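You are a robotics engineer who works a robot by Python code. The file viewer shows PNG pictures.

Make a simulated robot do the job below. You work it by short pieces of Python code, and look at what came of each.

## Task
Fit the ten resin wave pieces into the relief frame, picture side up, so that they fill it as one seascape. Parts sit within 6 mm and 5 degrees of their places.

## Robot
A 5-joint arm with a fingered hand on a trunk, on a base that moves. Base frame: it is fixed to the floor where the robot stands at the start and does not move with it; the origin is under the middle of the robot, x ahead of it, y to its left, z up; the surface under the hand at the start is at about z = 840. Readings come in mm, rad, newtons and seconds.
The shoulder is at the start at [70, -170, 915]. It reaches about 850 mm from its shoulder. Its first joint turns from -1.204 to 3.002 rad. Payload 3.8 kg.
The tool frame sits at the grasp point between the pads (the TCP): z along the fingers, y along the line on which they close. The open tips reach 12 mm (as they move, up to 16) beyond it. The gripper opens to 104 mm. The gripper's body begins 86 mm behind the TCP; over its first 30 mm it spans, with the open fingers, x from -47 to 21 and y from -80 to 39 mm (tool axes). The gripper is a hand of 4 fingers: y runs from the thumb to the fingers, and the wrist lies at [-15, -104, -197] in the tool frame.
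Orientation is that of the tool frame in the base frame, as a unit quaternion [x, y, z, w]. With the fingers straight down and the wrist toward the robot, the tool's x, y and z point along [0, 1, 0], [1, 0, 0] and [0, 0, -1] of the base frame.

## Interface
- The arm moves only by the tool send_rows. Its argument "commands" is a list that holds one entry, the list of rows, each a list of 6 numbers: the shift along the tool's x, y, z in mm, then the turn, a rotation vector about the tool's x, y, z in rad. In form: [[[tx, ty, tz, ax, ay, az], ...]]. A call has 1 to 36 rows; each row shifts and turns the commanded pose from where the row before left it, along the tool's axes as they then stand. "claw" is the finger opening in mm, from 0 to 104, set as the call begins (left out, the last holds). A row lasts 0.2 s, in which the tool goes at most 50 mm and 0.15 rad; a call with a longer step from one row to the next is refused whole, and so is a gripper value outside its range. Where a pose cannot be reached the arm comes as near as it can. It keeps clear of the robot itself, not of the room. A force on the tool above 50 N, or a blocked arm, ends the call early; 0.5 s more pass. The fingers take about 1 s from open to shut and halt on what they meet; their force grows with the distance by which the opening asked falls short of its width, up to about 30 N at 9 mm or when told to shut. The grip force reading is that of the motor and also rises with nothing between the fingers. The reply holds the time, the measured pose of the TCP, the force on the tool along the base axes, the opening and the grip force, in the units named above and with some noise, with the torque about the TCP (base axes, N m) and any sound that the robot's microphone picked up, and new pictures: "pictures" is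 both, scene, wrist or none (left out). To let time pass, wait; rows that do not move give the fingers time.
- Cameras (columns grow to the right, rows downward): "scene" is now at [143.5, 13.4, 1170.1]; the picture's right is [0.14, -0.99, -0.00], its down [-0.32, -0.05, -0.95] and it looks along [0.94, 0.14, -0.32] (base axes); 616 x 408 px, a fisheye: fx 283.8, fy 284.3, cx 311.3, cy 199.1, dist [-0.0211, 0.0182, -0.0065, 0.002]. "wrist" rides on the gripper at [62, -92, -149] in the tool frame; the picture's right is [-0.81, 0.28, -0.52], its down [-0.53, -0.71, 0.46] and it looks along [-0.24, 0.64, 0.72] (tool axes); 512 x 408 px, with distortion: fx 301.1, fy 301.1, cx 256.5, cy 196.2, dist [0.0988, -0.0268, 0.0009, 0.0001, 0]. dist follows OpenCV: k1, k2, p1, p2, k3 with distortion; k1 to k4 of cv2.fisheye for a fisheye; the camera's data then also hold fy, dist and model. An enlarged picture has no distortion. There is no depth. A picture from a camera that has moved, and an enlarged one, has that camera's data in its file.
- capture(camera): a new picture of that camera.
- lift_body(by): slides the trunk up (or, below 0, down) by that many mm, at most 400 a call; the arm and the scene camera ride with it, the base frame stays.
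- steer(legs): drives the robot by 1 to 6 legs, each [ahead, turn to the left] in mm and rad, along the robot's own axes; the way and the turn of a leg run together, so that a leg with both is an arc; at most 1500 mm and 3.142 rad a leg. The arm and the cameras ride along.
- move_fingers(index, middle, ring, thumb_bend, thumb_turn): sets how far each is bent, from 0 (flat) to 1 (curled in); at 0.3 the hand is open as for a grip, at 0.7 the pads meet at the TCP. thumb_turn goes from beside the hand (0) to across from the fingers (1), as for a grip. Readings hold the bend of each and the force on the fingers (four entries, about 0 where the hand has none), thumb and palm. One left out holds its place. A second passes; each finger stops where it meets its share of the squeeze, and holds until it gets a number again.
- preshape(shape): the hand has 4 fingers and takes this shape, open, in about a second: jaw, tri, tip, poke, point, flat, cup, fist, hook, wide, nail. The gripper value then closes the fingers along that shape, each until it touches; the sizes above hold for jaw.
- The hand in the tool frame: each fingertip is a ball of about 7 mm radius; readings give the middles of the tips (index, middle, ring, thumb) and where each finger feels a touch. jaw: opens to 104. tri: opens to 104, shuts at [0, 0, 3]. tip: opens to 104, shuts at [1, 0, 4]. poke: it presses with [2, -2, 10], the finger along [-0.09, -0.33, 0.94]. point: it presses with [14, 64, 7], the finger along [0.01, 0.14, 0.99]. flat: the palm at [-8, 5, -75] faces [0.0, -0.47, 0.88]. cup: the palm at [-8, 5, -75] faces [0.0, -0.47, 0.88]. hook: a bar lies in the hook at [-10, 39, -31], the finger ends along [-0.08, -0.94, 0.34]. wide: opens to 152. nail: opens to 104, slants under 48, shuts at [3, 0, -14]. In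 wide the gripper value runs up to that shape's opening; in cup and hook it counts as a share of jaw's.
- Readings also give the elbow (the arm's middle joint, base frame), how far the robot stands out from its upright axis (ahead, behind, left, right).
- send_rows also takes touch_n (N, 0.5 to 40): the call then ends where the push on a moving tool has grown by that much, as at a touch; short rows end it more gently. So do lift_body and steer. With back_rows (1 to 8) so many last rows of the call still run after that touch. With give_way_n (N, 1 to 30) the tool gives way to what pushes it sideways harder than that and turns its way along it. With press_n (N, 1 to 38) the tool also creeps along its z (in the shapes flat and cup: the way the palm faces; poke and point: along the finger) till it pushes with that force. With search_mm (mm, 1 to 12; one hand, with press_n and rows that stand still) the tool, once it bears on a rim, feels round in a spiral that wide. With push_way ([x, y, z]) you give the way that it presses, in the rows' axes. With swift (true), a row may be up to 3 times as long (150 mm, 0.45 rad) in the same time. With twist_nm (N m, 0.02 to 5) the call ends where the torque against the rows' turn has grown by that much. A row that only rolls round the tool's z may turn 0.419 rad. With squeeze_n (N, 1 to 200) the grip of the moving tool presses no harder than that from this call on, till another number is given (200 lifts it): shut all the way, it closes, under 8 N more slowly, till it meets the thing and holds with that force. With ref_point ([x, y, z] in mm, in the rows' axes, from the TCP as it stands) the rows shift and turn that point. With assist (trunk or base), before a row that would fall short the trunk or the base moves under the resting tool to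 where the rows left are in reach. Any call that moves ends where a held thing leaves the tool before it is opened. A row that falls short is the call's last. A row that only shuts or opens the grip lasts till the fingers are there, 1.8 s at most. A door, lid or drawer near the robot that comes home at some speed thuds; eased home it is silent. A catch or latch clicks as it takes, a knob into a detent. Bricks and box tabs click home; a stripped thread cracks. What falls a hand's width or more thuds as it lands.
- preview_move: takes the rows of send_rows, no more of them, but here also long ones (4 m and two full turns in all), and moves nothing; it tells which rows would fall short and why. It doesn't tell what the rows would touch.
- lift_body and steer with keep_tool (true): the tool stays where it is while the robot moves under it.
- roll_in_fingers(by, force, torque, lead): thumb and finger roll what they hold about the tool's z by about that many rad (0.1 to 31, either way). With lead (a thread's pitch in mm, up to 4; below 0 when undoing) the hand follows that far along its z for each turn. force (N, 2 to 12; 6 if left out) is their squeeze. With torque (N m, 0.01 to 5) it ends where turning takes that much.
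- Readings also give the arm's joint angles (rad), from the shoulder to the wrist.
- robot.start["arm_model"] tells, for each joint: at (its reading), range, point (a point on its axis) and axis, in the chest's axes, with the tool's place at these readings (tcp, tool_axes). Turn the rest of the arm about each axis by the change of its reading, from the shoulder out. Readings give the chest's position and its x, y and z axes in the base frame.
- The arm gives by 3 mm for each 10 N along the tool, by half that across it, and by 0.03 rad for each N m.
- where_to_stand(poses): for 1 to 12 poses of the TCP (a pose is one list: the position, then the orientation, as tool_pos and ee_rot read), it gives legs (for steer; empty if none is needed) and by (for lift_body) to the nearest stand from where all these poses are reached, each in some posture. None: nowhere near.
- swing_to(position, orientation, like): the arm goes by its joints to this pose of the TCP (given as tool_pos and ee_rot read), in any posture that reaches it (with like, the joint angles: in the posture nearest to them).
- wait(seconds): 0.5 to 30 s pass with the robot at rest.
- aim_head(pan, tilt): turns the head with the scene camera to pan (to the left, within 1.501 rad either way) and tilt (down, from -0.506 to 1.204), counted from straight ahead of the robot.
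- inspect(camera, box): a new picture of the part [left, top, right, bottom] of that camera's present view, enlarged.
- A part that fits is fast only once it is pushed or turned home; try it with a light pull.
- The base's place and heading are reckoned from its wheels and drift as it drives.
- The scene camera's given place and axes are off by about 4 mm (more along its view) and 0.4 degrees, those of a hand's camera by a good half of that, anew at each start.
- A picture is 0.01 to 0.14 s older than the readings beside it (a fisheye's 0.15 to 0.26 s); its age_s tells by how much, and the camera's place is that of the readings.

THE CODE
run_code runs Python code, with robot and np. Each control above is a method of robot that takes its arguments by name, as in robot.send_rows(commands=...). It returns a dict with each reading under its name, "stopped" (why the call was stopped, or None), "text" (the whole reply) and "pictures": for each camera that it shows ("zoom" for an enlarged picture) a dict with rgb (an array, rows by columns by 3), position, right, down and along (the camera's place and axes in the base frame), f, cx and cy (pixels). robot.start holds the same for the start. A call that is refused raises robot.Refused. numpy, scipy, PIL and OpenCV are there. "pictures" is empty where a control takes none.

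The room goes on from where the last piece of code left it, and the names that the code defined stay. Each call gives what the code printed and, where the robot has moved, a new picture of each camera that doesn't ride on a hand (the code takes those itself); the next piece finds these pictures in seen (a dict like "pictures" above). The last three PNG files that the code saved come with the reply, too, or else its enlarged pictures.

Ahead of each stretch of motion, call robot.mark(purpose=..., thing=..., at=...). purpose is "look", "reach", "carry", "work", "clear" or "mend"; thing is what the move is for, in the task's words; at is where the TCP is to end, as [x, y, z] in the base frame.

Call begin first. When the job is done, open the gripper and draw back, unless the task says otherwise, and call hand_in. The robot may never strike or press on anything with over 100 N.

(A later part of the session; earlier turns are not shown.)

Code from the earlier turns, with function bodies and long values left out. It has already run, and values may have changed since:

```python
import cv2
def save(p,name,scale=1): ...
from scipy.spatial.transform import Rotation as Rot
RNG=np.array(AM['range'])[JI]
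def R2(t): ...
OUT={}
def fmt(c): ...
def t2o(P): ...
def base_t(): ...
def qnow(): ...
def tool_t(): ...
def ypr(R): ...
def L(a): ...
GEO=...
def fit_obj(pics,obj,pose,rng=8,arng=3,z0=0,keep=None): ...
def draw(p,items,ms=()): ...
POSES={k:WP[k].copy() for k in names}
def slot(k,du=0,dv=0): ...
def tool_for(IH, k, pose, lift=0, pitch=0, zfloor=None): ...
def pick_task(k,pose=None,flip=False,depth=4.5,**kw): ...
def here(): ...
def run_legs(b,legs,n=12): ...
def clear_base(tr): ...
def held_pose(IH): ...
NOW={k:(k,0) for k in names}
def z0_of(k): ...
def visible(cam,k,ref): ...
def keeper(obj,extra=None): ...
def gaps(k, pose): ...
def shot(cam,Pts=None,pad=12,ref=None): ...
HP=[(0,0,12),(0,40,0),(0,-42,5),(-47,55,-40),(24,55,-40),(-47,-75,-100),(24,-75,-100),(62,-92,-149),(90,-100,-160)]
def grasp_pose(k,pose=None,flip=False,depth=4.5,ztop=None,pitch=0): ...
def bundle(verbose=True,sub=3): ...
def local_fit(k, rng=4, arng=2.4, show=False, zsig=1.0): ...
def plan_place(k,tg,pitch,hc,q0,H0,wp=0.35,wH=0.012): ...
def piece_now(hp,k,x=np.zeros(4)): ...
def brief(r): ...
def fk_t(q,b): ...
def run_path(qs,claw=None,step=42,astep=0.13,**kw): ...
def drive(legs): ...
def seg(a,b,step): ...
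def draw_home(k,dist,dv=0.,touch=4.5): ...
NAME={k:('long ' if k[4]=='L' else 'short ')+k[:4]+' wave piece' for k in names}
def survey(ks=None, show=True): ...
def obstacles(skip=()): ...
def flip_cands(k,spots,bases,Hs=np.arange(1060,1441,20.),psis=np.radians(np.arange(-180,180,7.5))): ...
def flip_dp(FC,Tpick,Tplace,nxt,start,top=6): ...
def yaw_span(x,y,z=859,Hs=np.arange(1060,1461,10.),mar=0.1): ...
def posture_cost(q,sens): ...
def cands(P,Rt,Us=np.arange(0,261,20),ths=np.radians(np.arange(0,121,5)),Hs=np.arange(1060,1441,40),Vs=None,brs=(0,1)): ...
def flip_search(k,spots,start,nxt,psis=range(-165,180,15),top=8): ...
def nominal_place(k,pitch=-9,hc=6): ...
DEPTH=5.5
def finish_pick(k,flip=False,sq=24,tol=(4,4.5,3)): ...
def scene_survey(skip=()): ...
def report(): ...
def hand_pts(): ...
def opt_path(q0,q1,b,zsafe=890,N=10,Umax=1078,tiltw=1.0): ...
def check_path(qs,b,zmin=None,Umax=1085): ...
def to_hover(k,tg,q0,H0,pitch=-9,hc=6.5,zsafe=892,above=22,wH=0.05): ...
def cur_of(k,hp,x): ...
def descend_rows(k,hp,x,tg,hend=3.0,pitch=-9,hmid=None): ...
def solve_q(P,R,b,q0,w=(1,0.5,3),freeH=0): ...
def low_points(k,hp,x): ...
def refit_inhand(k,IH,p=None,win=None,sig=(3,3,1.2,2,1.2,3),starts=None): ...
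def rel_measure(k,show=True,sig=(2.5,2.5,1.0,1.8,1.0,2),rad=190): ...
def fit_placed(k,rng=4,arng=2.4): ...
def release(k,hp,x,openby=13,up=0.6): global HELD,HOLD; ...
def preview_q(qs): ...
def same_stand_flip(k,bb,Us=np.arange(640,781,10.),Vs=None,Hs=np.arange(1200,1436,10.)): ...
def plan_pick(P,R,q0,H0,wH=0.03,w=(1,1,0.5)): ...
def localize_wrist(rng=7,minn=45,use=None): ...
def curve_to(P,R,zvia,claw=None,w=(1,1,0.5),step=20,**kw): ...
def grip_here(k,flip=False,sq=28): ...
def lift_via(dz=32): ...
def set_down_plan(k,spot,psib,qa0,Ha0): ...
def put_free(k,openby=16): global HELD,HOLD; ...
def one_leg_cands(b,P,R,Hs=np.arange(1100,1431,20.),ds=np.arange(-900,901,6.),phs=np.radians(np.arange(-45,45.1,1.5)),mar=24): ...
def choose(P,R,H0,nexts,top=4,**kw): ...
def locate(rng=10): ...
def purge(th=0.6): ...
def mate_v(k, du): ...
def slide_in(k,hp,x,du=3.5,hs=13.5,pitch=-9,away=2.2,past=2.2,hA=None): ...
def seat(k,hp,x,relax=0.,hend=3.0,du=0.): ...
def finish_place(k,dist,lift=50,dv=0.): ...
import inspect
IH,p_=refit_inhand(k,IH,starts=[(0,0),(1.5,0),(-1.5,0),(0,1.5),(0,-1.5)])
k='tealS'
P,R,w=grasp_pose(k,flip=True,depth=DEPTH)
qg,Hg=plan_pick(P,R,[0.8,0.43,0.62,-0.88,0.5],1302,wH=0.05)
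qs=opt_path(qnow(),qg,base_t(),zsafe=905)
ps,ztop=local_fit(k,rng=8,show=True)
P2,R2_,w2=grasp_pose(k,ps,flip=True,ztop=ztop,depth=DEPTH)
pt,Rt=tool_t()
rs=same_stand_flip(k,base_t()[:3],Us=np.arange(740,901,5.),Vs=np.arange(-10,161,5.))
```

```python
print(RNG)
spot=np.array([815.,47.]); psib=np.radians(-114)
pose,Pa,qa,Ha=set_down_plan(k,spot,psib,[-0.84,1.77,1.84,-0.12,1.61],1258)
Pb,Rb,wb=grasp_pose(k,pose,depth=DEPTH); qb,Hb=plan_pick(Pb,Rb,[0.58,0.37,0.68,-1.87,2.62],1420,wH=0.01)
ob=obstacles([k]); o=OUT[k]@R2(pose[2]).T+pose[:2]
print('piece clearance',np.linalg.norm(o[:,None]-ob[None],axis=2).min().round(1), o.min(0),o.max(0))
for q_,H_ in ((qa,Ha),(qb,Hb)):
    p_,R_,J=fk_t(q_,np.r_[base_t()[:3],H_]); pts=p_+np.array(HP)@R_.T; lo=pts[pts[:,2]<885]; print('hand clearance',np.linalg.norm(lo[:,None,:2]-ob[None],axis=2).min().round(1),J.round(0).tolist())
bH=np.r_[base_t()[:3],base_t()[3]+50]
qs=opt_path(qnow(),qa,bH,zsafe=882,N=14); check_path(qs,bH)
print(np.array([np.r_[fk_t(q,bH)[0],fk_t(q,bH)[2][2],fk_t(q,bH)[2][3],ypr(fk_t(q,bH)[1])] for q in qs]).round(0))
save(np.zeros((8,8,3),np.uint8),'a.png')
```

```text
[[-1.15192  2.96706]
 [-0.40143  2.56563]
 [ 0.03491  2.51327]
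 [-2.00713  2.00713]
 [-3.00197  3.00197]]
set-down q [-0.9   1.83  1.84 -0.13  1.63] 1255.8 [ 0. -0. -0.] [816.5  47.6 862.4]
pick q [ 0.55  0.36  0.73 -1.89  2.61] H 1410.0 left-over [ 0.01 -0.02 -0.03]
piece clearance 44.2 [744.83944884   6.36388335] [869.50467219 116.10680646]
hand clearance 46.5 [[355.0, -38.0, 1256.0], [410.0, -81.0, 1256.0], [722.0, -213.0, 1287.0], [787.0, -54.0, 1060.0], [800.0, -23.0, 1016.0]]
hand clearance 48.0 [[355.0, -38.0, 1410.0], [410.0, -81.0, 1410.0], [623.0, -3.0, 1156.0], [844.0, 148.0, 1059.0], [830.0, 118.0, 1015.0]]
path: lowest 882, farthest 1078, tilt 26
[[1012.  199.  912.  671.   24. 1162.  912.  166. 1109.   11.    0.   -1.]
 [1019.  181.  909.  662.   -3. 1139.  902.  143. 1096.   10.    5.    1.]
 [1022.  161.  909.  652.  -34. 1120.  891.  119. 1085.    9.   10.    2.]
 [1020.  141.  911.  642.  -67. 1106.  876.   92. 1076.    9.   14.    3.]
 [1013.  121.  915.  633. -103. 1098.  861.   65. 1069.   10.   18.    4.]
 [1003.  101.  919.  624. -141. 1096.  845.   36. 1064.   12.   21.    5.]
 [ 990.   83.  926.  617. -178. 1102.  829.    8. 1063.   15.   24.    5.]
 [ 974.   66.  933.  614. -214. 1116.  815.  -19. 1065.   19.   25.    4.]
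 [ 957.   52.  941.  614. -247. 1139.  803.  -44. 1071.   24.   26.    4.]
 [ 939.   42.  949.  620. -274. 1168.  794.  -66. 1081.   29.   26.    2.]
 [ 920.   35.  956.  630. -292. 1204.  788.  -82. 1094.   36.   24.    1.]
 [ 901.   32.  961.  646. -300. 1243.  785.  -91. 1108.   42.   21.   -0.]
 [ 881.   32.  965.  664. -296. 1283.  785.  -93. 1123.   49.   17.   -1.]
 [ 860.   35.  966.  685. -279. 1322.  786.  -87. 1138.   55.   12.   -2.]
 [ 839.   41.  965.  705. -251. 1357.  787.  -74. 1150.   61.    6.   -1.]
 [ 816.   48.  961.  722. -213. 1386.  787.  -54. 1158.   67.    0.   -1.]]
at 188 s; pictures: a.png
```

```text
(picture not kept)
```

```python
robot.mark(purpose='carry',thing=NAME[k],at=L(t2o(Pa)))
r=brief(robot.lift_body(by=58.0))
IH,p_=refit_inhand(k,IH,starts=[(0,0),(1.5,0),(-1.5,0),(0,1.5),(0,-1.5)])
pose,Pa,qa,Ha=set_down_plan(k,spot,psib,[-0.88,1.8,1.84,-0.12,1.61],1258)
bH=base_t(); qs=opt_path(qnow(),qa,bH,zsafe=890,N=14,Umax=1070); check_path(qs,bH,884)
run_path(qs)
hp=held_pose(IH); print(hp[1].round(1), Rot.from_matrix(hp[0]).as_euler('ZYX',degrees=True).round(1), Ha, base_t()[3])
save(shot('wrist'),'a.png')
```

```text
t188.8 stop=None tcp[1012.3  198.4  918.1] ypr[10.8  0.  -0.4] base[234.2 -30.6] th52.3 H1361.9 q[ 0.8   0.43  0.62 -0.89  0.49] w37.5 F[0.5, 0.2, -1.5] ff25.6
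in hand change [ 0.15  0.   -0.18  0.84 -0.45  0.04] sd [0.65 0.31 0.94 0.66 0.57 0.42] score 50 [(62, 0.14)]
set-down q [-0.89  1.81  1.84 -0.11  1.61] 1256.9 [ 0. -0. -0.] [816.6  47.7 862.4]
path: lowest 889, farthest 1075, tilt 26
t192.9 stop=None tcp[816.7  46.7 967.9] ypr[66.3  0.8  0. ] base[234.1 -30.7] th52.3 H1361.8 q[-0.89  1.81  1.84 -0.12  1.62] w37.9 F[0.5, 0.2, -2.0] ff25.2
[806.5  54.7 970.8] [-126.3    0.1    0.1] 1256.8562119199958 1361.8
at 193 s; pictures: scene, a.png
```

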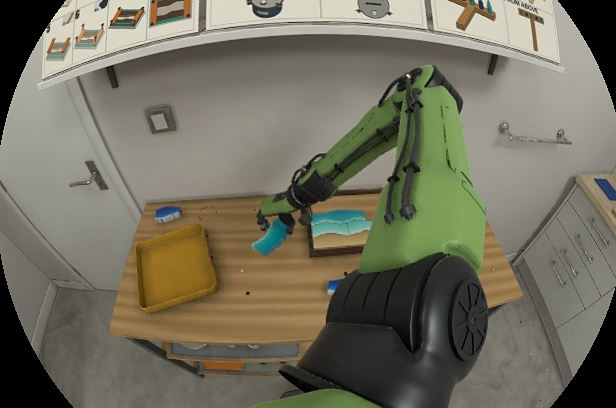

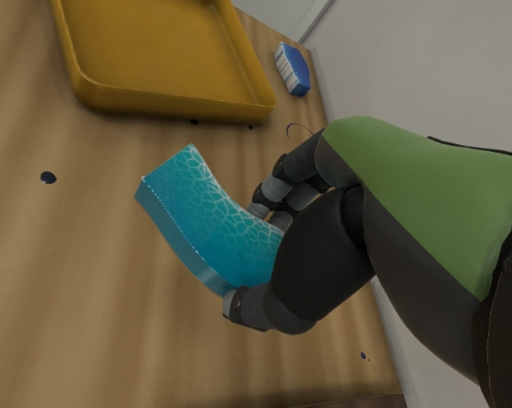

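```python
d=hp[1][2]-GEO['teal']-GEO['zt']; print(d)
r=brief(robot.lift_body(by=float(round(-(d-6),1))))
hp=held_pose(IH); d=hp[1][2]-GEO['teal']-GEO['zt']; print(d, Rot.from_matrix(hp[0]).as_euler('ZYX',degrees=True).round(1))
r=brief(robot.lift_body(by=float(round(-(d+2),1)),touch_n=2.2))
hp=held_pose(IH); d=hp[1][2]-GEO['teal']-GEO['zt']; print(d)
if d<2.5 or r['stopped']:
    robot.mark(purpose='clear',thing=NAME[k],at=L(t2o(tool_t()[0]+[0,0,200])))
    put_free(k,openby=23)
```

```text
106.52054383942573
t194.6 stop=None tcp[816.3  47.6 870.2] ypr[66.9  0.7 -0. ] base[232.9 -32.2] th52.3 H1262.8 q[-0.89  1.81  1.84 -0.11  1.61] w37.8 F[-0.4, 0.4, -1.7] ff25.3
8.809445623162674 [-125.7    0.     0.1]
t196.0 stop=the force on the tool changed by as much as was asked; the commanded pose is now the measured one tcp[815.9  46.9 860. ] ypr[66.8  0.7  0.1] base[233.6 -31.4] th52.3 H1254.3 q[-0.89  1.81  1.84 -0.11  1.61] w37.8 F[-0.6, -0.7, -1.2] ff25.7
-1.3666501721659188
t197.5 stop=None tcp[815.6  47.5 860.2] ypr[66.8  0.7  0.1] base[233.3 -31.4] th52.3 H1254.3 q[-0.89  1.81  1.84 -0.11  1.61] w62.5 F[-0.8, 0.4, -0.1] ff0.0
tealS seen at [-1.2 -0.8] -0.71 dz -1.71 n 62 med 0.09
at 198 s; pictures: scene, a.png
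```

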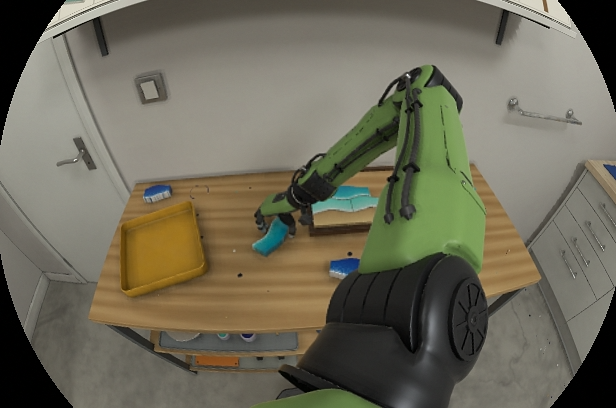

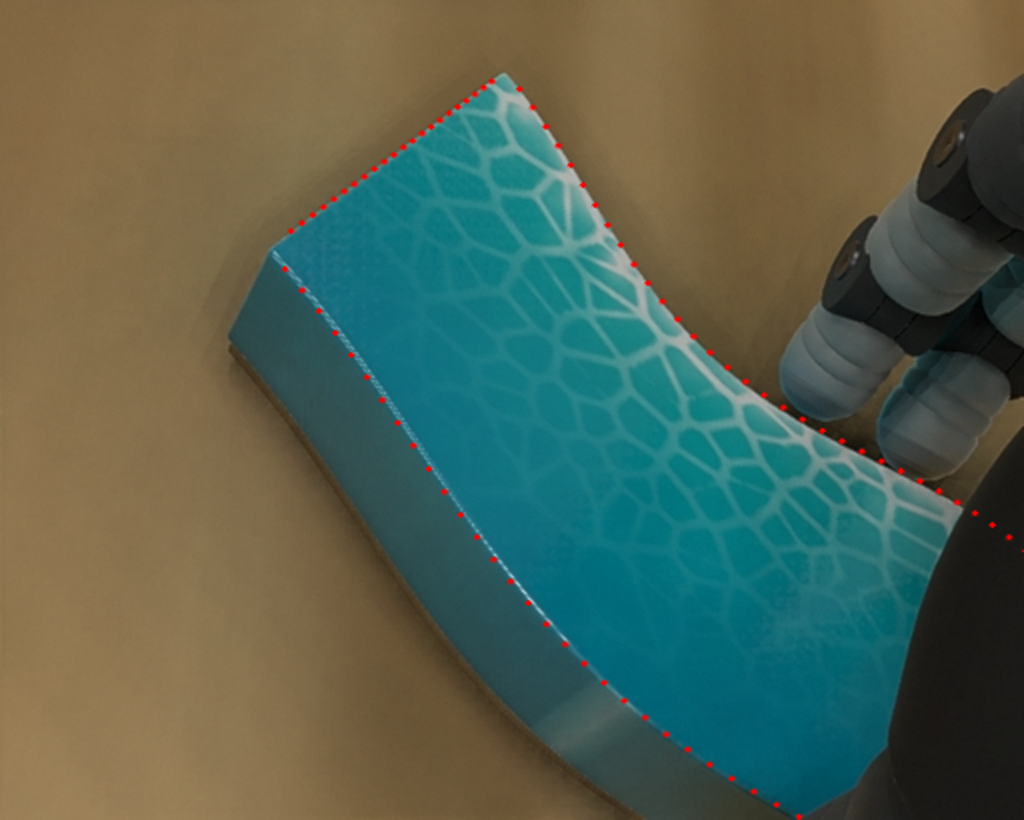

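```python
Pb,Rb,wb=grasp_pose(k,depth=DEPTH); qb,Hb=plan_pick(Pb,Rb,[0.58,0.37,0.68,-1.87,2.62],1415,wH=0.015)
bH=np.r_[base_t()[:3],Hb+42]
qs=opt_path(qnow(),qb,bH,zsafe=890,N=14,Umax=1070); check_path(qs,bH)
print(np.array([np.r_[fk_t(q,bH)[0],fk_t(q,bH)[2][2],fk_t(q,bH)[2][3],ypr(fk_t(q,bH)[1])] for q in qs]).round(0))
save(np.zeros((8,8,3),np.uint8),'a.png')
```

```text
pick q [ 0.56  0.36  0.68 -1.85  2.62] H 1420.4 left-over [ 0.01 -0.02  0.03]
path: lowest 889, farthest 947, tilt 24
[[ 816.   48. 1069.  721. -217. 1490.  788.  -56. 1265.   67.    1.    0.]
 [ 834.   32. 1062.  701. -258. 1456.  778.  -80. 1247.   53.    5.    2.]
 [ 849.   16. 1052.  677. -287. 1418.  767.  -95. 1228.   39.    9.    6.]
 [ 863.    1. 1041.  652. -305. 1378.  757. -101. 1209.   25.   11.   10.]
 [ 875.  -10. 1027.  628. -310. 1337.  750.  -99. 1190.   10.   11.   15.]
 [ 885.  -19. 1011.  607. -303. 1297.  747.  -89. 1172.   -3.   10.   19.]
 [ 893.  -24.  993.  592. -286. 1261.  748.  -72. 1156.  -17.    7.   22.]
 [ 898.  -26.  974.  582. -261. 1231.  753.  -51. 1143.  -29.    3.   24.]
 [ 900.  -24.  956.  578. -231. 1208.  763.  -27. 1133.  -41.   -1.   24.]
 [ 899.  -18.  939.  579. -197. 1191.  776.   -1. 1125.  -53.   -5.   22.]
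 [ 895.  -10.  925.  584. -161. 1181.  790.   25. 1119.  -65.   -8.   19.]
 [ 887.   -1.  914.  591. -126. 1178.  805.   52. 1115.  -76.  -10.   15.]
 [ 875.   10.  906.  600.  -92. 1180.  819.   77. 1112.  -87.  -10.   11.]
 [ 859.   22.  902.  609.  -59. 1186.  831.  101. 1109.  -98.   -8.    7.]
 [ 838.   34.  901.  617.  -28. 1196.  840.  124. 1106. -107.   -5.    3.]
 [ 813.   45.  904.  623.    0. 1209.  843.  147. 1101. -115.    0.    0.]]
at 198 s; pictures: a.png
```

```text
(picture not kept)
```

```python
r=brief(robot.lift_body(by=float(round(Hb+48-base_t()[3],1))))
robot.mark(purpose='reach',thing=NAME[k],at=L(t2o(Pb)))
qb,Hb=plan_pick(Pb,Rb,qb,1418,wH=0.015)
bH=base_t(); qs=opt_path(qnow(),qb,bH,zsafe=897,N=14,Umax=1070); check_path(qs,bH,890)
run_path(qs,claw=float(round(wb+16)))
ps,ztop=local_fit(k,rng=8,show=True)
P2,R2_,w2=grasp_pose(k,ps,ztop=ztop,depth=DEPTH); pt,Rt=tool_t(); print(P2-pt, ypr(R2_), ypr(Rt))
```

```text
t200.5 stop=None tcp[ 815.6   47.9 1072.4] ypr[66.8  0.7  0.1] base[233.1 -31.7] th52.3 H1468.1 q[-0.89  1.81  1.84 -0.11  1.61] w62.5 F[0.0, -0.4, 0.7] ff0.0
pick q [ 0.56  0.36  0.68 -1.85  2.62] H 1419.9 left-over [ 0.   -0.01  0.01]
path: lowest 896, farthest 948, tilt 24
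t206.8 stop=None tcp[812.5  45.8 910.8] ypr[-114.4   -0.1   -0.1] base[232.1 -31.6] th52.3 H1469.1 q[ 0.56  0.36  0.67 -1.84  2.62] w67.0 F[0.5, 0.1, -0.7] ff0.0
tealS seen at [1.2 2.3] 0.1 dz -0.31 n 83 med 0.05
[  2.03836147   0.48786828 -47.98682597] [-114.44726025   -0.            0.        ] [-114.45030746   -0.1618779    -0.17260372]
at 207 s; pictures: scene, a.png
```

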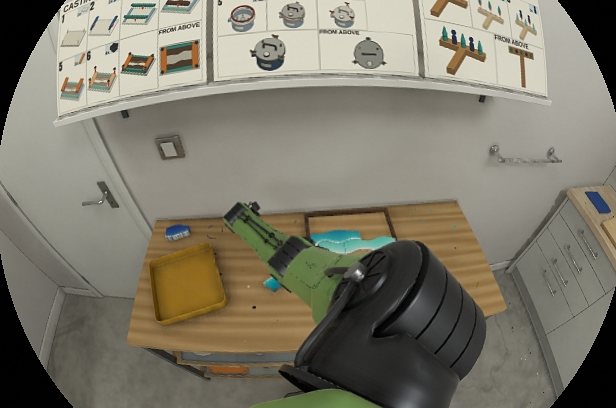

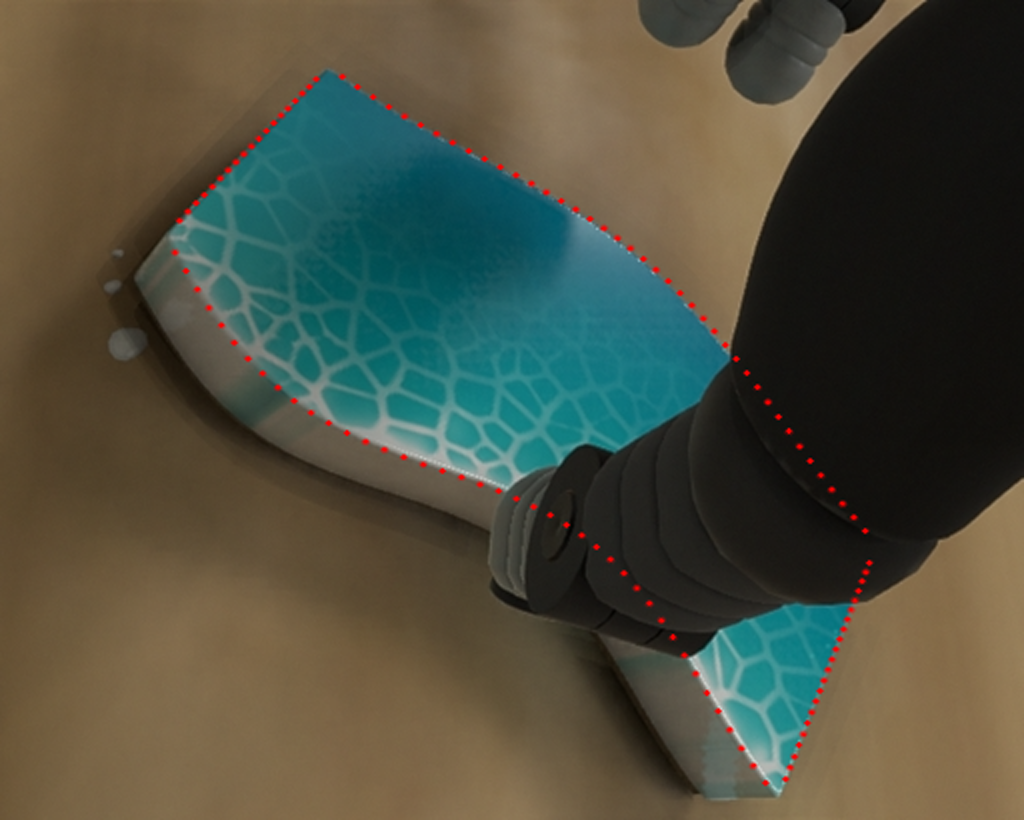

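```python
r=finish_pick('tealS',sq=28)
assert r['finger forces'][4]>15
tg=slot(k,3.5,0)
robot.mark(purpose='carry',thing=NAME[k],at=L(t2o(tool_for(IH,k,tg,6.5,-9)[0])))
r=brief(robot.lift_body(by=float(min(62,round(1484-base_t()[3],1)))))
IH,p_=refit_inhand(k,IH,starts=[(0,0),(1.5,0),(-1.5,0),(0,1.5),(0,-1.5)])
print(IH[1].round(1), gaps(k,tg))
CbS=pick_task('blueS',POSES[NOW['blueS'][0]])[1]; CbL=pick_task('blueL',POSES[NOW['blueL'][0]])[1]
Pp,Rp=tool_for(IH,k,tg,6.5,-9); print(Pp,ypr(Rp))
print('next blueL'); g,legs=choose(Pp,Rp,1423,[CbL],top=5)
print('next blueS'); g2,legs2=choose(Pp,Rp,1423,[CbS],top=5)
save(shot('wrist'),'a.png')
```

```text
tealS seen at [1.2 2.3] 0.11 dz -0.32 n 83 med 0.09
offset along 1.7 across -1.3 yaw 0.0 down 48.0 tilt [-0.2 -0.2]
t208.0 stop=None tcp[812.1  45.3 861.5] ypr[-114.4   -0.1   -0.1] base[233.9 -30.9] th52.3 H1419.4 q[ 0.56  0.36  0.68 -1.85  2.62] w67.0 F[0.0, -0.6, 0.0] ff0.1
tealS seen at [0.8 1.4] 0.08 dz 0.72 n 73 med 0.05
left [1.6 0.2 0.1]
t209.9 stop=None tcp[812.   45.4 861. ] ypr[-114.4   -0.1   -0.1] base[234.2 -30.9] th52.3 H1419.4 q[ 0.56  0.36  0.68 -1.85  2.62] w36.9 F[0.2, -0.4, -0.1] ff22.7
[12.0, 11.7, 0.0, 0.0, 23.1, 0.0] [[7.7, 23.4, 4.0], [-8.4, 23.0, 3.5], None, [0.8, -25.2, 3.1]]
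tealS seen at [1.6 1.9] -0.37 dz 0.8 n 72 med 0.05
in hand [-9.5 -6.  -2.9] -12.5
t211.2 stop=None tcp[813.1  46.6 923. ] ypr[-114.4   -0.1   -0.1] base[234.3 -31.9] th52.3 H1481.7 q[ 0.56  0.36  0.68 -1.85  2.62] w36.8 F[1.0, -0.6, -1.5] ff23.0
in hand change [ 0.44 -0.27 -0.5   0.36  0.98 -0.64] sd [0.23 0.1  0.3  0.32 0.3  0.21] score 57 [(42, 0.24), (31, 0.06)]
[-9.9 -5.7 -2.4] {'right': 0.4, 'mintL': (2.7, 2.9), 'tealL': -0.8}
[ 934.31526644 -278.20641098  882.71327522] [13.2916822  -7.87682581  1.45707889]
next blueL
6.8+3.5 U227 V-47 th75 H1380 q[-1.03  1.07  0.6   0.47  2.03] cost2.8 sens0.00 [-17.185   0.393]
7.0+3.5 U225 V-51 th76 H1380 q[-1.03  1.05  0.57  0.49  2.04] cost2.9 sens0.00 [-21.493   0.419]
7.4+3.6 U225 V-52 th78 H1380 q[-1.02  1.02  0.52  0.52  2.03] cost3.1 sens0.00 [-22.782   0.445]
9.4+3.6 U220 V-194 th95 H1420 q[-1.    0.88  0.51  0.39  2.16] cost2.9 sens0.24 [nan nan]
9.8+3.3 U200 V-136 th85 H1380 q[-1.06  1.03  0.58  0.43  2.17] cost3.7 sens0.30 [nan nan]
legs [[-17.2, 0.3927]] base clear 24 hand U 934
next blueS
6.8+6.2 U227 V-47 th75 H1380 q[-1.03  1.07  0.6   0.47  2.03] cost2.8 sens0.00 [-17.185   0.393]
7.0+6.1 U225 V-51 th76 H1380 q[-1.03  1.05  0.57  0.49  2.04] cost2.9 sens0.00 [-21.493   0.419]
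7.4+6.0 U225 V-52 th78 H1380 q[-1.02  1.02  0.52  0.52  2.03] cost3.1 sens0.00 [-22.782   0.445]
9.8+6.2 U200 V-136 th85 H1380 q[-1.06  1.03  0.58  0.43  2.17] cost3.7 sens0.30 [nan nan]
9.4+7.4 U220 V-194 th95 H1420 q[-1.    0.88  0.51  0.39  2.16] cost2.9 sens0.24 [nan nan]
legs [[-17.2, 0.3927]] base clear 24 hand U 934
at 211 s; pictures: scene, a.png
```

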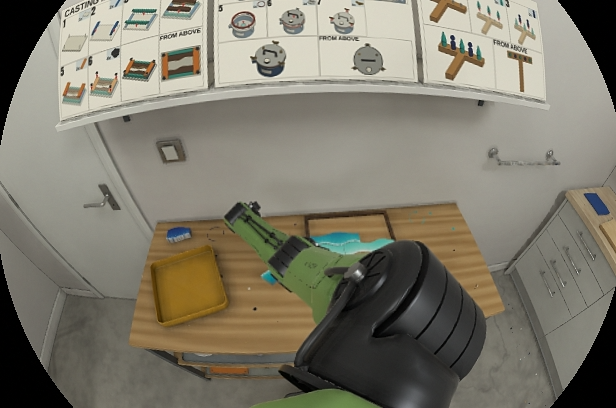

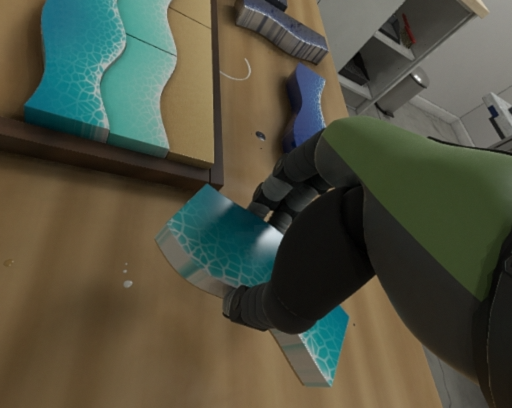

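```python
b=base_t()
C1=one_leg_cands(b,Pp,Rp,ds=np.arange(-200,60,3.),phs=np.radians(np.arange(-10,45,1.0)),Hs=np.arange(1200,1441,10.),mar=22)
for i in np.argsort(C1[:,9])[:14]: print(fmt(C1[i]),C1[i,11:].round(3))
def cond(c):
    q0,p,R_,H,e=solve_q(Pp,Rp,c[:4],c[4:9],w=(2,0.5,4),freeH=0.02); bb=np.r_[c[:3],H]; print('  q',q0.round(2),round(H,1),e.round(2))
    for d in ([0,0,25],[0,0,10],[-12,0,0],[0,5,0],[0,-5,0]):
        q,p,R_,_,e=solve_q(Pp+d,Rp,bb,q0,w=(2,0.5,4)); print('   ',d,q.round(2),e.round(2))
    for db in ([4,0,0],[0,5,0],[0,0,0.02],[0,0,-0.02]):
        q,p,R_,H2,e=solve_q(Pp,Rp,np.r_[c[:3]+db,H],q0,w=(2,0.5,4),freeH=0.02); print('   base',db,q.round(2),round(H2),e.round(2))
cond(C1[np.argsort(C1[:,9])[0]])
```

```text
U228 V-44 th74 H1380 q[-1.03  1.07  0.61  0.46  2.03] cost2.7 sens0.00 [-13.873   0.384]
U227 V-48 th75 H1380 q[-1.03  1.06  0.59  0.48  2.03] cost2.8 sens0.00 [-17.693   0.401]
U226 V-50 th76 H1380 q[-1.03  1.05  0.57  0.49  2.03] cost2.9 sens0.00 [-20.17    0.419]
U226 V-50 th77 H1380 q[-1.02  1.03  0.54  0.5   2.04] cost3.0 sens0.00 [-20.26    0.436]
U226 V-49 th78 H1380 q[-1.01  1.01  0.5   0.53  2.03] cost3.3 sens0.00 [-18.747   0.454]
  q [-1.03  1.07  0.61  0.47  2.03] 1380.2 [0. 0. 0.]
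    [0, 0, 25] [-1.14  1.13  0.62  0.55  2.14] [0.04 4.35 0.01]
    [0, 0, 10] [-1.08  1.1   0.62  0.5   2.07] [0.01 1.73 0.  ]
    [-12, 0, 0] [-1.09  1.08  0.65  0.48  2.06] [0.01 2.59 0.01]
    [0, 5, 0] [-1.05  1.08  0.63  0.46  2.04] [0.   0.38 0.  ]
    [0, -5, 0] [-1.02  1.06  0.58  0.48  2.01] [-0.  -0.4 -0. ]
   base [4, 0, 0] [-1.03  1.06  0.61  0.46  2.02] 1385 [0.   0.05 0.  ]
   base [0, 5, 0] [-1.03  1.06  0.59  0.49  2.02] 1378 [-0.   -0.02 -0.  ]
   base [0, 0, 0.02] [-1.03  1.05  0.57  0.49  2.02] 1380 [0. 0. 0.]
   base [0, 0, -0.02] [-1.04  1.09  0.64  0.45  2.03] 1380 [-0.   -0.01 -0.  ]
at 211 s; pictures: none, as the robot has not moved
```

```python
legs=[[-20.0,0.39]]; tr=run_legs(b,legs); e_=tr[-1]; print(e_,np.degrees(e_[2]),clear_base(tr))
tgh=slot(k,4.2,-6); Ph,Rh=tool_for(IH,k,tgh,22,-11)
qh,p,R_,Hh,e=solve_q(Ph,Rh,np.r_[e_[:3],1390],[-1.05,1.08,0.6,0.48,2.05],w=(2,0.35,4),freeH=0.012); print(qh.round(2),Hh,e.round(2))
bH=np.r_[e_[:3],b[3]]
qs=opt_path(qnow(),qh,bH,zsafe=897,N=14,Umax=1070); check_path(qs,bH)
print(np.array([np.r_[fk_t(q,bH)[0],fk_t(q,bH)[2][2],fk_t(q,bH)[2][3],ypr(fk_t(q,bH)[1])] for q in qs]).round(0)); print(qs.round(2))
```

```text
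[225.3868332 -49.6512412   1.3024138] 74.62281408122146 25.317851669617994
[-1.09  1.1   0.6   0.52  2.09] 1378.7304734303548 [-0.   -0.08 -0.  ]
path: lowest 896, farthest 1067, tilt 21
[[ 732.  243.  923.  573.  128. 1228.  721.  347. 1121.  -92.   -0.   -0.]
 [ 786.  212.  924.  594.   99. 1226.  755.  310. 1122.  -89.   -2.    4.]
 [ 836.  179.  928.  611.   70. 1227.  784.  272. 1124.  -84.   -2.    8.]
 [ 881.  145.  932.  626.   38. 1229.  806.  232. 1124.  -78.   -1.   12.]
 [ 920.  109.  936.  637.    7. 1232.  824.  191. 1121.  -72.    1.   15.]
 [ 954.   73.  940.  646.  -25. 1238.  837.  147. 1116.  -64.    4.   17.]
 [ 981.   37.  944.  652.  -57. 1247.  847.  101. 1111.  -57.    7.   18.]
 [1001.    1.  946.  657.  -87. 1257.  854.   53. 1106.  -48.   11.   18.]
 [1014.  -35.  945.  660. -114. 1270.  859.    2. 1102.  -39.   13.   16.]
 [1019.  -71.  945.  661. -139. 1284.  862.  -50. 1102.  -30.   14.   13.]
 [1018. -107.  945.  663. -161. 1300.  864. -102. 1107.  -21.   13.   10.]
 [1011. -143.  948.  664. -179. 1316.  866. -152. 1118.  -12.   11.    7.]
 [ 999. -179.  954.  665. -194. 1334.  868. -200. 1134.   -4.    8.    5.]
 [ 982. -215.  965.  666. -207. 1351.  870. -245. 1156.    3.    3.    3.]
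 [ 961. -250.  980.  667. -217. 1368.  872. -285. 1182.    8.   -3.    2.]
 [ 936. -284. 1001.  667. -225. 1384.  873. -321. 1212.   13.  -10.    2.]]
[[ 0.56  0.36  0.68 -1.85  2.62]
 [ 0.49  0.45  0.73 -1.77  2.55]
 [ 0.42  0.53  0.78 -1.68  2.48]
 [ 0.34  0.61  0.82 -1.58  2.41]
 [ 0.25  0.68  0.85 -1.46  2.35]
 [ 0.14  0.74  0.87 -1.32  2.29]
 [ 0.03  0.8   0.88 -1.17  2.24]
 [-0.09  0.86  0.88 -1.01  2.2 ]
 [-0.22  0.9   0.87 -0.84  2.17]
 [-0.35  0.94  0.85 -0.65  2.15]
 [-0.48  0.98  0.82 -0.46  2.13]
 [-0.61  1.01  0.78 -0.27  2.12]
 [-0.73  1.04  0.74 -0.07  2.11]
 [-0.85  1.06  0.69  0.13  2.1 ]
 [-0.97  1.08  0.65  0.33  2.09]
 [-1.09  1.1   0.6   0.52  2.09]]
at 211 s; pictures: none, as the robot has not moved
```

```python
drive(legs); locate()
Ph,Rh=tool_for(IH,k,tgh,22,-11)
qh,Hh=plan_place(k,tgh,-11,22,qh,1380,wH=0.012)
bH=base_t(); qs=opt_path(qnow(),qh,bH,zsafe=902,N=14,Umax=1050); check_path(qs,bH)
```

```text
t213.5 stop=None tcp[729.8 247.2 922.8] ypr[-91.8  -0.1   0. ] base[224.4 -50.1] th75.0 H1481.7 q[ 0.56  0.36  0.68 -1.85  2.62] w37.0 F[-0.3, 0.9, -1.4] ff23.1
expected [225.4 -49.7] 74.6 settled by [-0.3  0. ]
Traceback (most recent call last):
  File "code132", line 1, in <module>
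    drive(legs); locate()
                 ~~~~~~^^
  File "code95", line 15, in locate
    d,th,a=rigid(np.concatenate([x for x,u in zip(A,use) if u]),np.concatenate([x for x,u in zip(B,use) if u]))
                 ~~~~~~~~~~~~~~^^^^^^^^^^^^^^^^^^^^^^^^^^^^^^^^
ValueError: need at least one array to concatenate
at 214 s; pictures: scene
```

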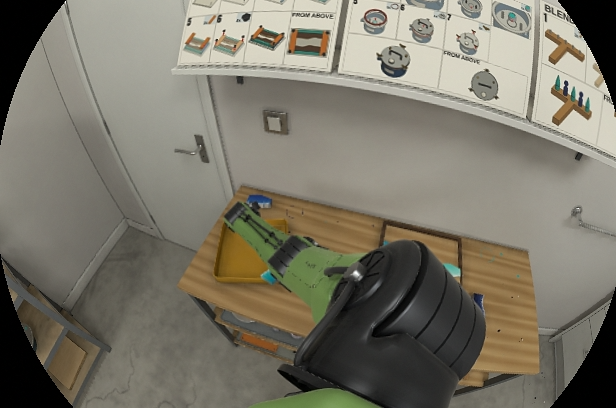

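```python
ref=shot('wrist')
for j in NOW: print(j, visible('wrist',j,ref)[1].sum(), visible('scene',j,shot('scene'))[1].mean().round(2))
save(cv2.resize(draw(ref,[(j,POSES[NOW[j][0]],z0_of(j)) for j in NOW]),None,fx=2,fy=2,interpolation=cv2.INTER_CUBIC),'a.png')
```

```text
blueS 0 0.48
blueL 173 0.0
navyL 94 0.0
navyS 21 0.0
sandL 55 0.0
sandS 0 0.0
mintL 0 0.0
mintS 2 0.0
tealL 0 0.0
at 214 s; pictures: a.png
```

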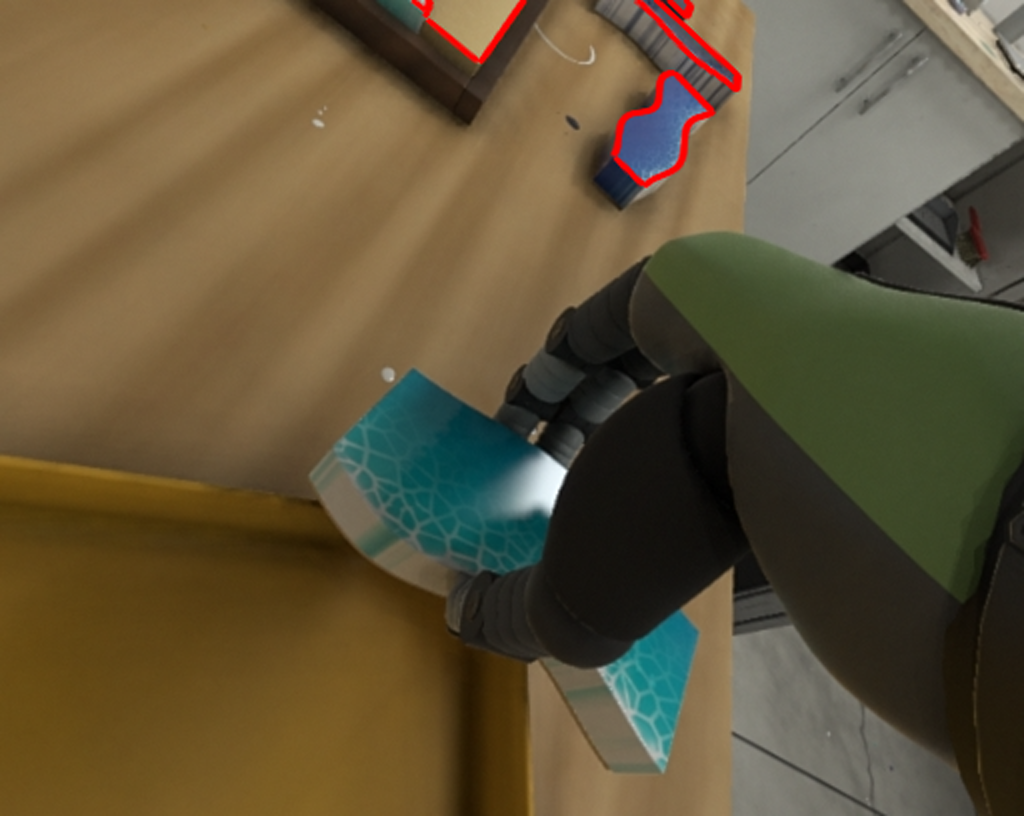

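```python
for j in ('blueL','sandL'):
    P_,ok=visible('wrist',j,ref); p0=POSES[NOW[j][0]]; p=shot('wrist',P_[ok],pad=22,ref=ref); ps,ms,inf=fit_obj([p],j,p0,8,1.2,z0_of(j),keep=keeper(j)); print(j,(ps-p0)[:2].round(1),np.degrees(ps-p0)[2].round(2),inf)
qh,Hh=plan_place(k,tgh,-11,22,qh,1380,wH=0.012)
bH=base_t(); qs=opt_path(qnow(),qh,bH,zsafe=902,N=14,Umax=1050); check_path(qs,bH,895)
run_path(qs)
locate()
```

```text
blueL [-1.3 -0.1] -0.24 (171, 0.3)
sandL [0.3 1.9] 0.62 (23, 0.1)
place q [-1.09  1.1   0.58  0.53  2.09] H 1377.3 left-over [-0.   -0.02 -0.  ]
path: lowest 901, farthest 1051, tilt 20
t218.1 stop=None tcp[ 934.4 -285.9 1002.6] ypr[13.4 -9.7  2.2] base[224.5 -50.4] th75.0 H1481.3 q[-1.08  1.09  0.57  0.55  2.09] w36.8 F[0.3, 0.0, -0.9] ff23.7
  scene blueS [ 1.6 -0.5] -0.18 (100, 0.08) 
  wrist sandS [ 0.2 -0.7] -0.19 (37, 0.01) 
corr [ 0.9 -0.6] -0.09 err [0.3 0.3]
base [224. -51.] 75.1 clear 27
at 218 s; pictures: scene, a.png
```

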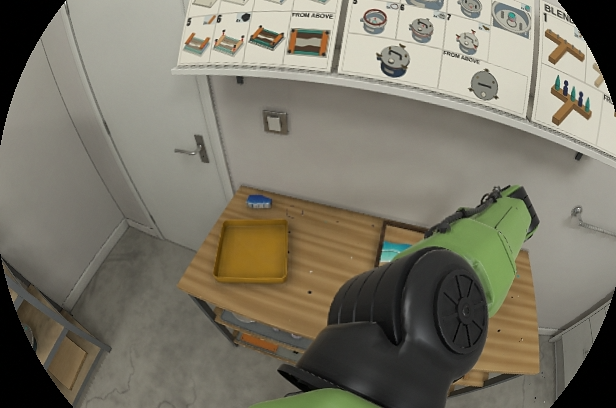

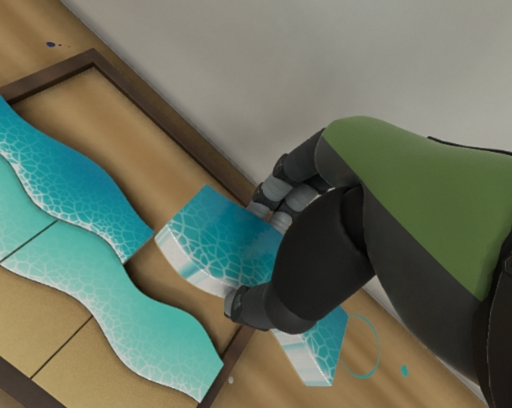

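```python
x,hp=rel_measure(k,show=False,rad=200)
pn,h,pit,rol=piece_now(hp,k,x); gp=gaps(k,np.r_[pn[:2],np.radians(pn[2])]); print(pn-tgh,h)
assert gp['tealL']>3 and gp['mintL'][0]>0.5
r=brief(robot.lift_body(by=float(round(-(h-24),1))))
x,hp=rel_measure(k); low_points(k,hp,x)
```

```text
in hand change [ 0.37 -0.19 -0.52  0.24 -0.01  0.53] sd [0.24 0.09 0.29 0.31 0.32 0.19] score 66 [(42, 0.1), (30, 0.06)]
surroundings offset [-0.36 -0.28  0.04 -1.72] sd [0.05 0.06 0.03 0.15] [('frame', 46, 0.24), ('frame', 11, 0.43), ('sandL', 43, 0.27), ('sandS', 54, 0.23), ('mintL', 109, 0.2), ('mintL', 29, 0.11), ('mintS', 40, 0.27), ('tealL', 65, 0.4)]
piece [ 927.9  -297.28    0.64] height 127.5 pitch -11.0 roll 0.7 {'right': -7.8, 'mintL': (-0.2, 6.5), 'tealL': 7.0}
[-0.45059778 -2.20698472  0.639514  ] 127.52565017778065
Traceback (most recent call last):
  File "code135", line 3, in <module>
    assert gp['tealL']>3 and gp['mintL'][0]>0.5
           ^^^^^^^^^^^^^^^^^^^^^^^^^^^^^^^^^^^^
AssertionError
at 218 s; pictures: 843_zoom.png, 844_zoom.png, 845_zoom.png
```

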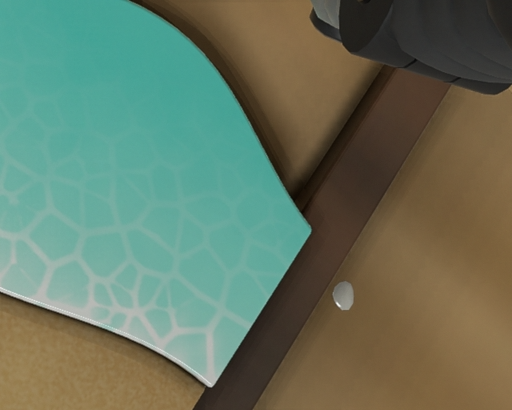

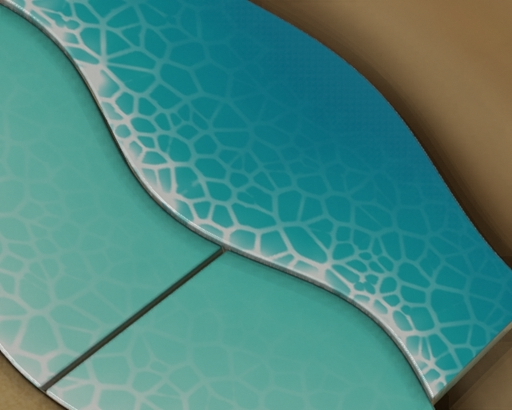

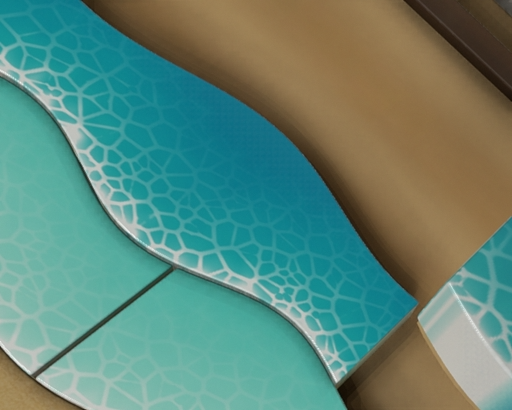

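```python
r=brief(robot.lift_body(by=float(round(-(h-25.5),1))))
x,hp=rel_measure(k); low_points(k,hp,x); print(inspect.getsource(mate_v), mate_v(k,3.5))
```

```text
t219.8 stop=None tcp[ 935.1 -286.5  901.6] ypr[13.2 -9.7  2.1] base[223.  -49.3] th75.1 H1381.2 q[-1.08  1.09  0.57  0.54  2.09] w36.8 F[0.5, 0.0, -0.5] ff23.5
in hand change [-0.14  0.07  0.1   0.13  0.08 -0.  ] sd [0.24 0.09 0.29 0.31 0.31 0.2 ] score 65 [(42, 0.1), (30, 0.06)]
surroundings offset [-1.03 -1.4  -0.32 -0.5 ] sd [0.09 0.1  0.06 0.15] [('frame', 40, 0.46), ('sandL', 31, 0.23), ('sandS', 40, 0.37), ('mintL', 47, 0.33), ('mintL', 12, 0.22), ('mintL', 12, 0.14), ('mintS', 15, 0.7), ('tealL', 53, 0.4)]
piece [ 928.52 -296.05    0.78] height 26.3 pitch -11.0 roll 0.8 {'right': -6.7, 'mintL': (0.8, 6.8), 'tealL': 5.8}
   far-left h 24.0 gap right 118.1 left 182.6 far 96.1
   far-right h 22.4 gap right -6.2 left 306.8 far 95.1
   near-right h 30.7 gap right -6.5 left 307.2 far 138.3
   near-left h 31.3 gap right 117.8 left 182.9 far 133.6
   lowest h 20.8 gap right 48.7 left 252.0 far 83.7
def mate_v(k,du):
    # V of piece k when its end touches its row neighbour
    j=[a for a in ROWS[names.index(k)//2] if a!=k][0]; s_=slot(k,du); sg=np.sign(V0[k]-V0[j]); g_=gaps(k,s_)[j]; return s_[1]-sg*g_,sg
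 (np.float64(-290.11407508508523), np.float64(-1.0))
at 220 s; pictures: scene, a.png
```

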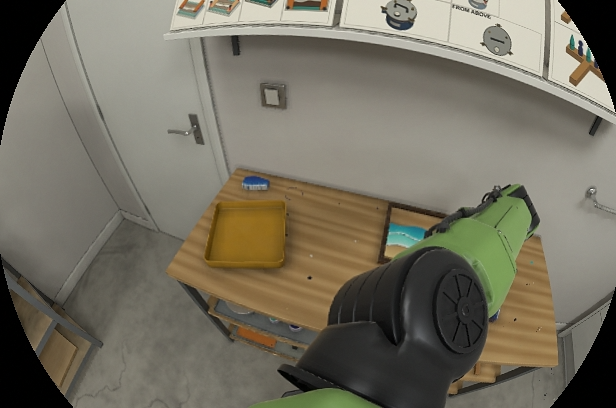

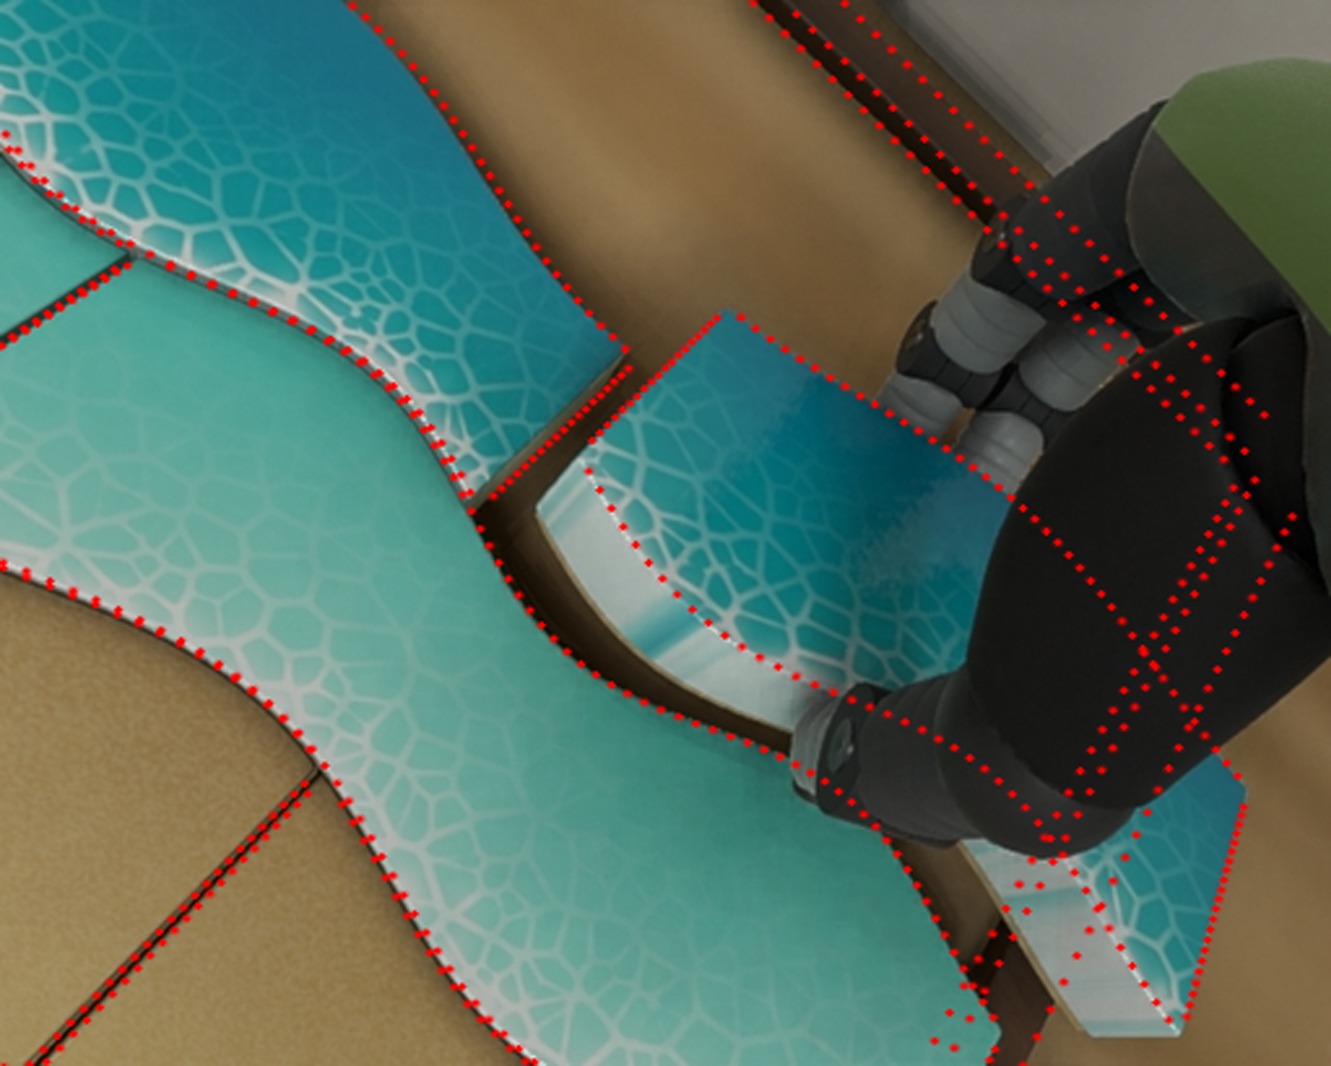

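```python
x,hp,sg=slide_in(k,hp,x,du=3.6,hs=13.8,pitch=-9.5,away=1.6,past=2.8,hA=22)
```

```text
left-over turn [0.  0.1 0. ]
t222.1 stop=None tcp[ 935.  -277.6  887.1] ypr[12.4 -8.6  0.7] base[223.5 -50.2] th75.1 H1379.8 q[-1.07  1.09  0.63  0.45  2.07] w36.5 F[0.9, -0.9, -2.1] ff22.6
in hand change [-0.24  0.23 -0.05  0.2   0.07 -0.28] sd [0.26 0.1  0.3  0.32 0.33 0.2 ] score 63 [(42, 0.17), (30, 0.04)]
surroundings offset [-0.76 -0.43 -0.32 -1.2 ] sd [0.1  0.11 0.05 0.17] [('frame', 41, 0.53), ('sandL', 30, 0.12), ('sandS', 32, 0.65), ('mintL', 22, 0.4), ('mintL', 22, 0.19), ('mintL', 12, 0.13), ('mintS', 19, 0.83), ('tealL', 48, 0.35), ('tealL', 8, 0.15)]
piece [ 927.82 -287.7    -0.26] height 12.6 pitch -9.7 roll -0.2 {'right': 2.0, 'mintL': (2.1, 3.5), 'tealL': -2.4}
   far-left h 9.8 gap right 126.1 left 174.5 far 95.8
   far-right h 10.1 gap right 1.9 left 298.8 far 96.6
   near-right h 17.5 gap right 2.3 left 298.3 far 140.1
   near-left h 16.2 gap right 126.5 left 174.1 far 133.4
   lowest h 7.9 gap right 62.8 left 237.8 far 84.2
at 222 s; pictures: scene, a.png
```

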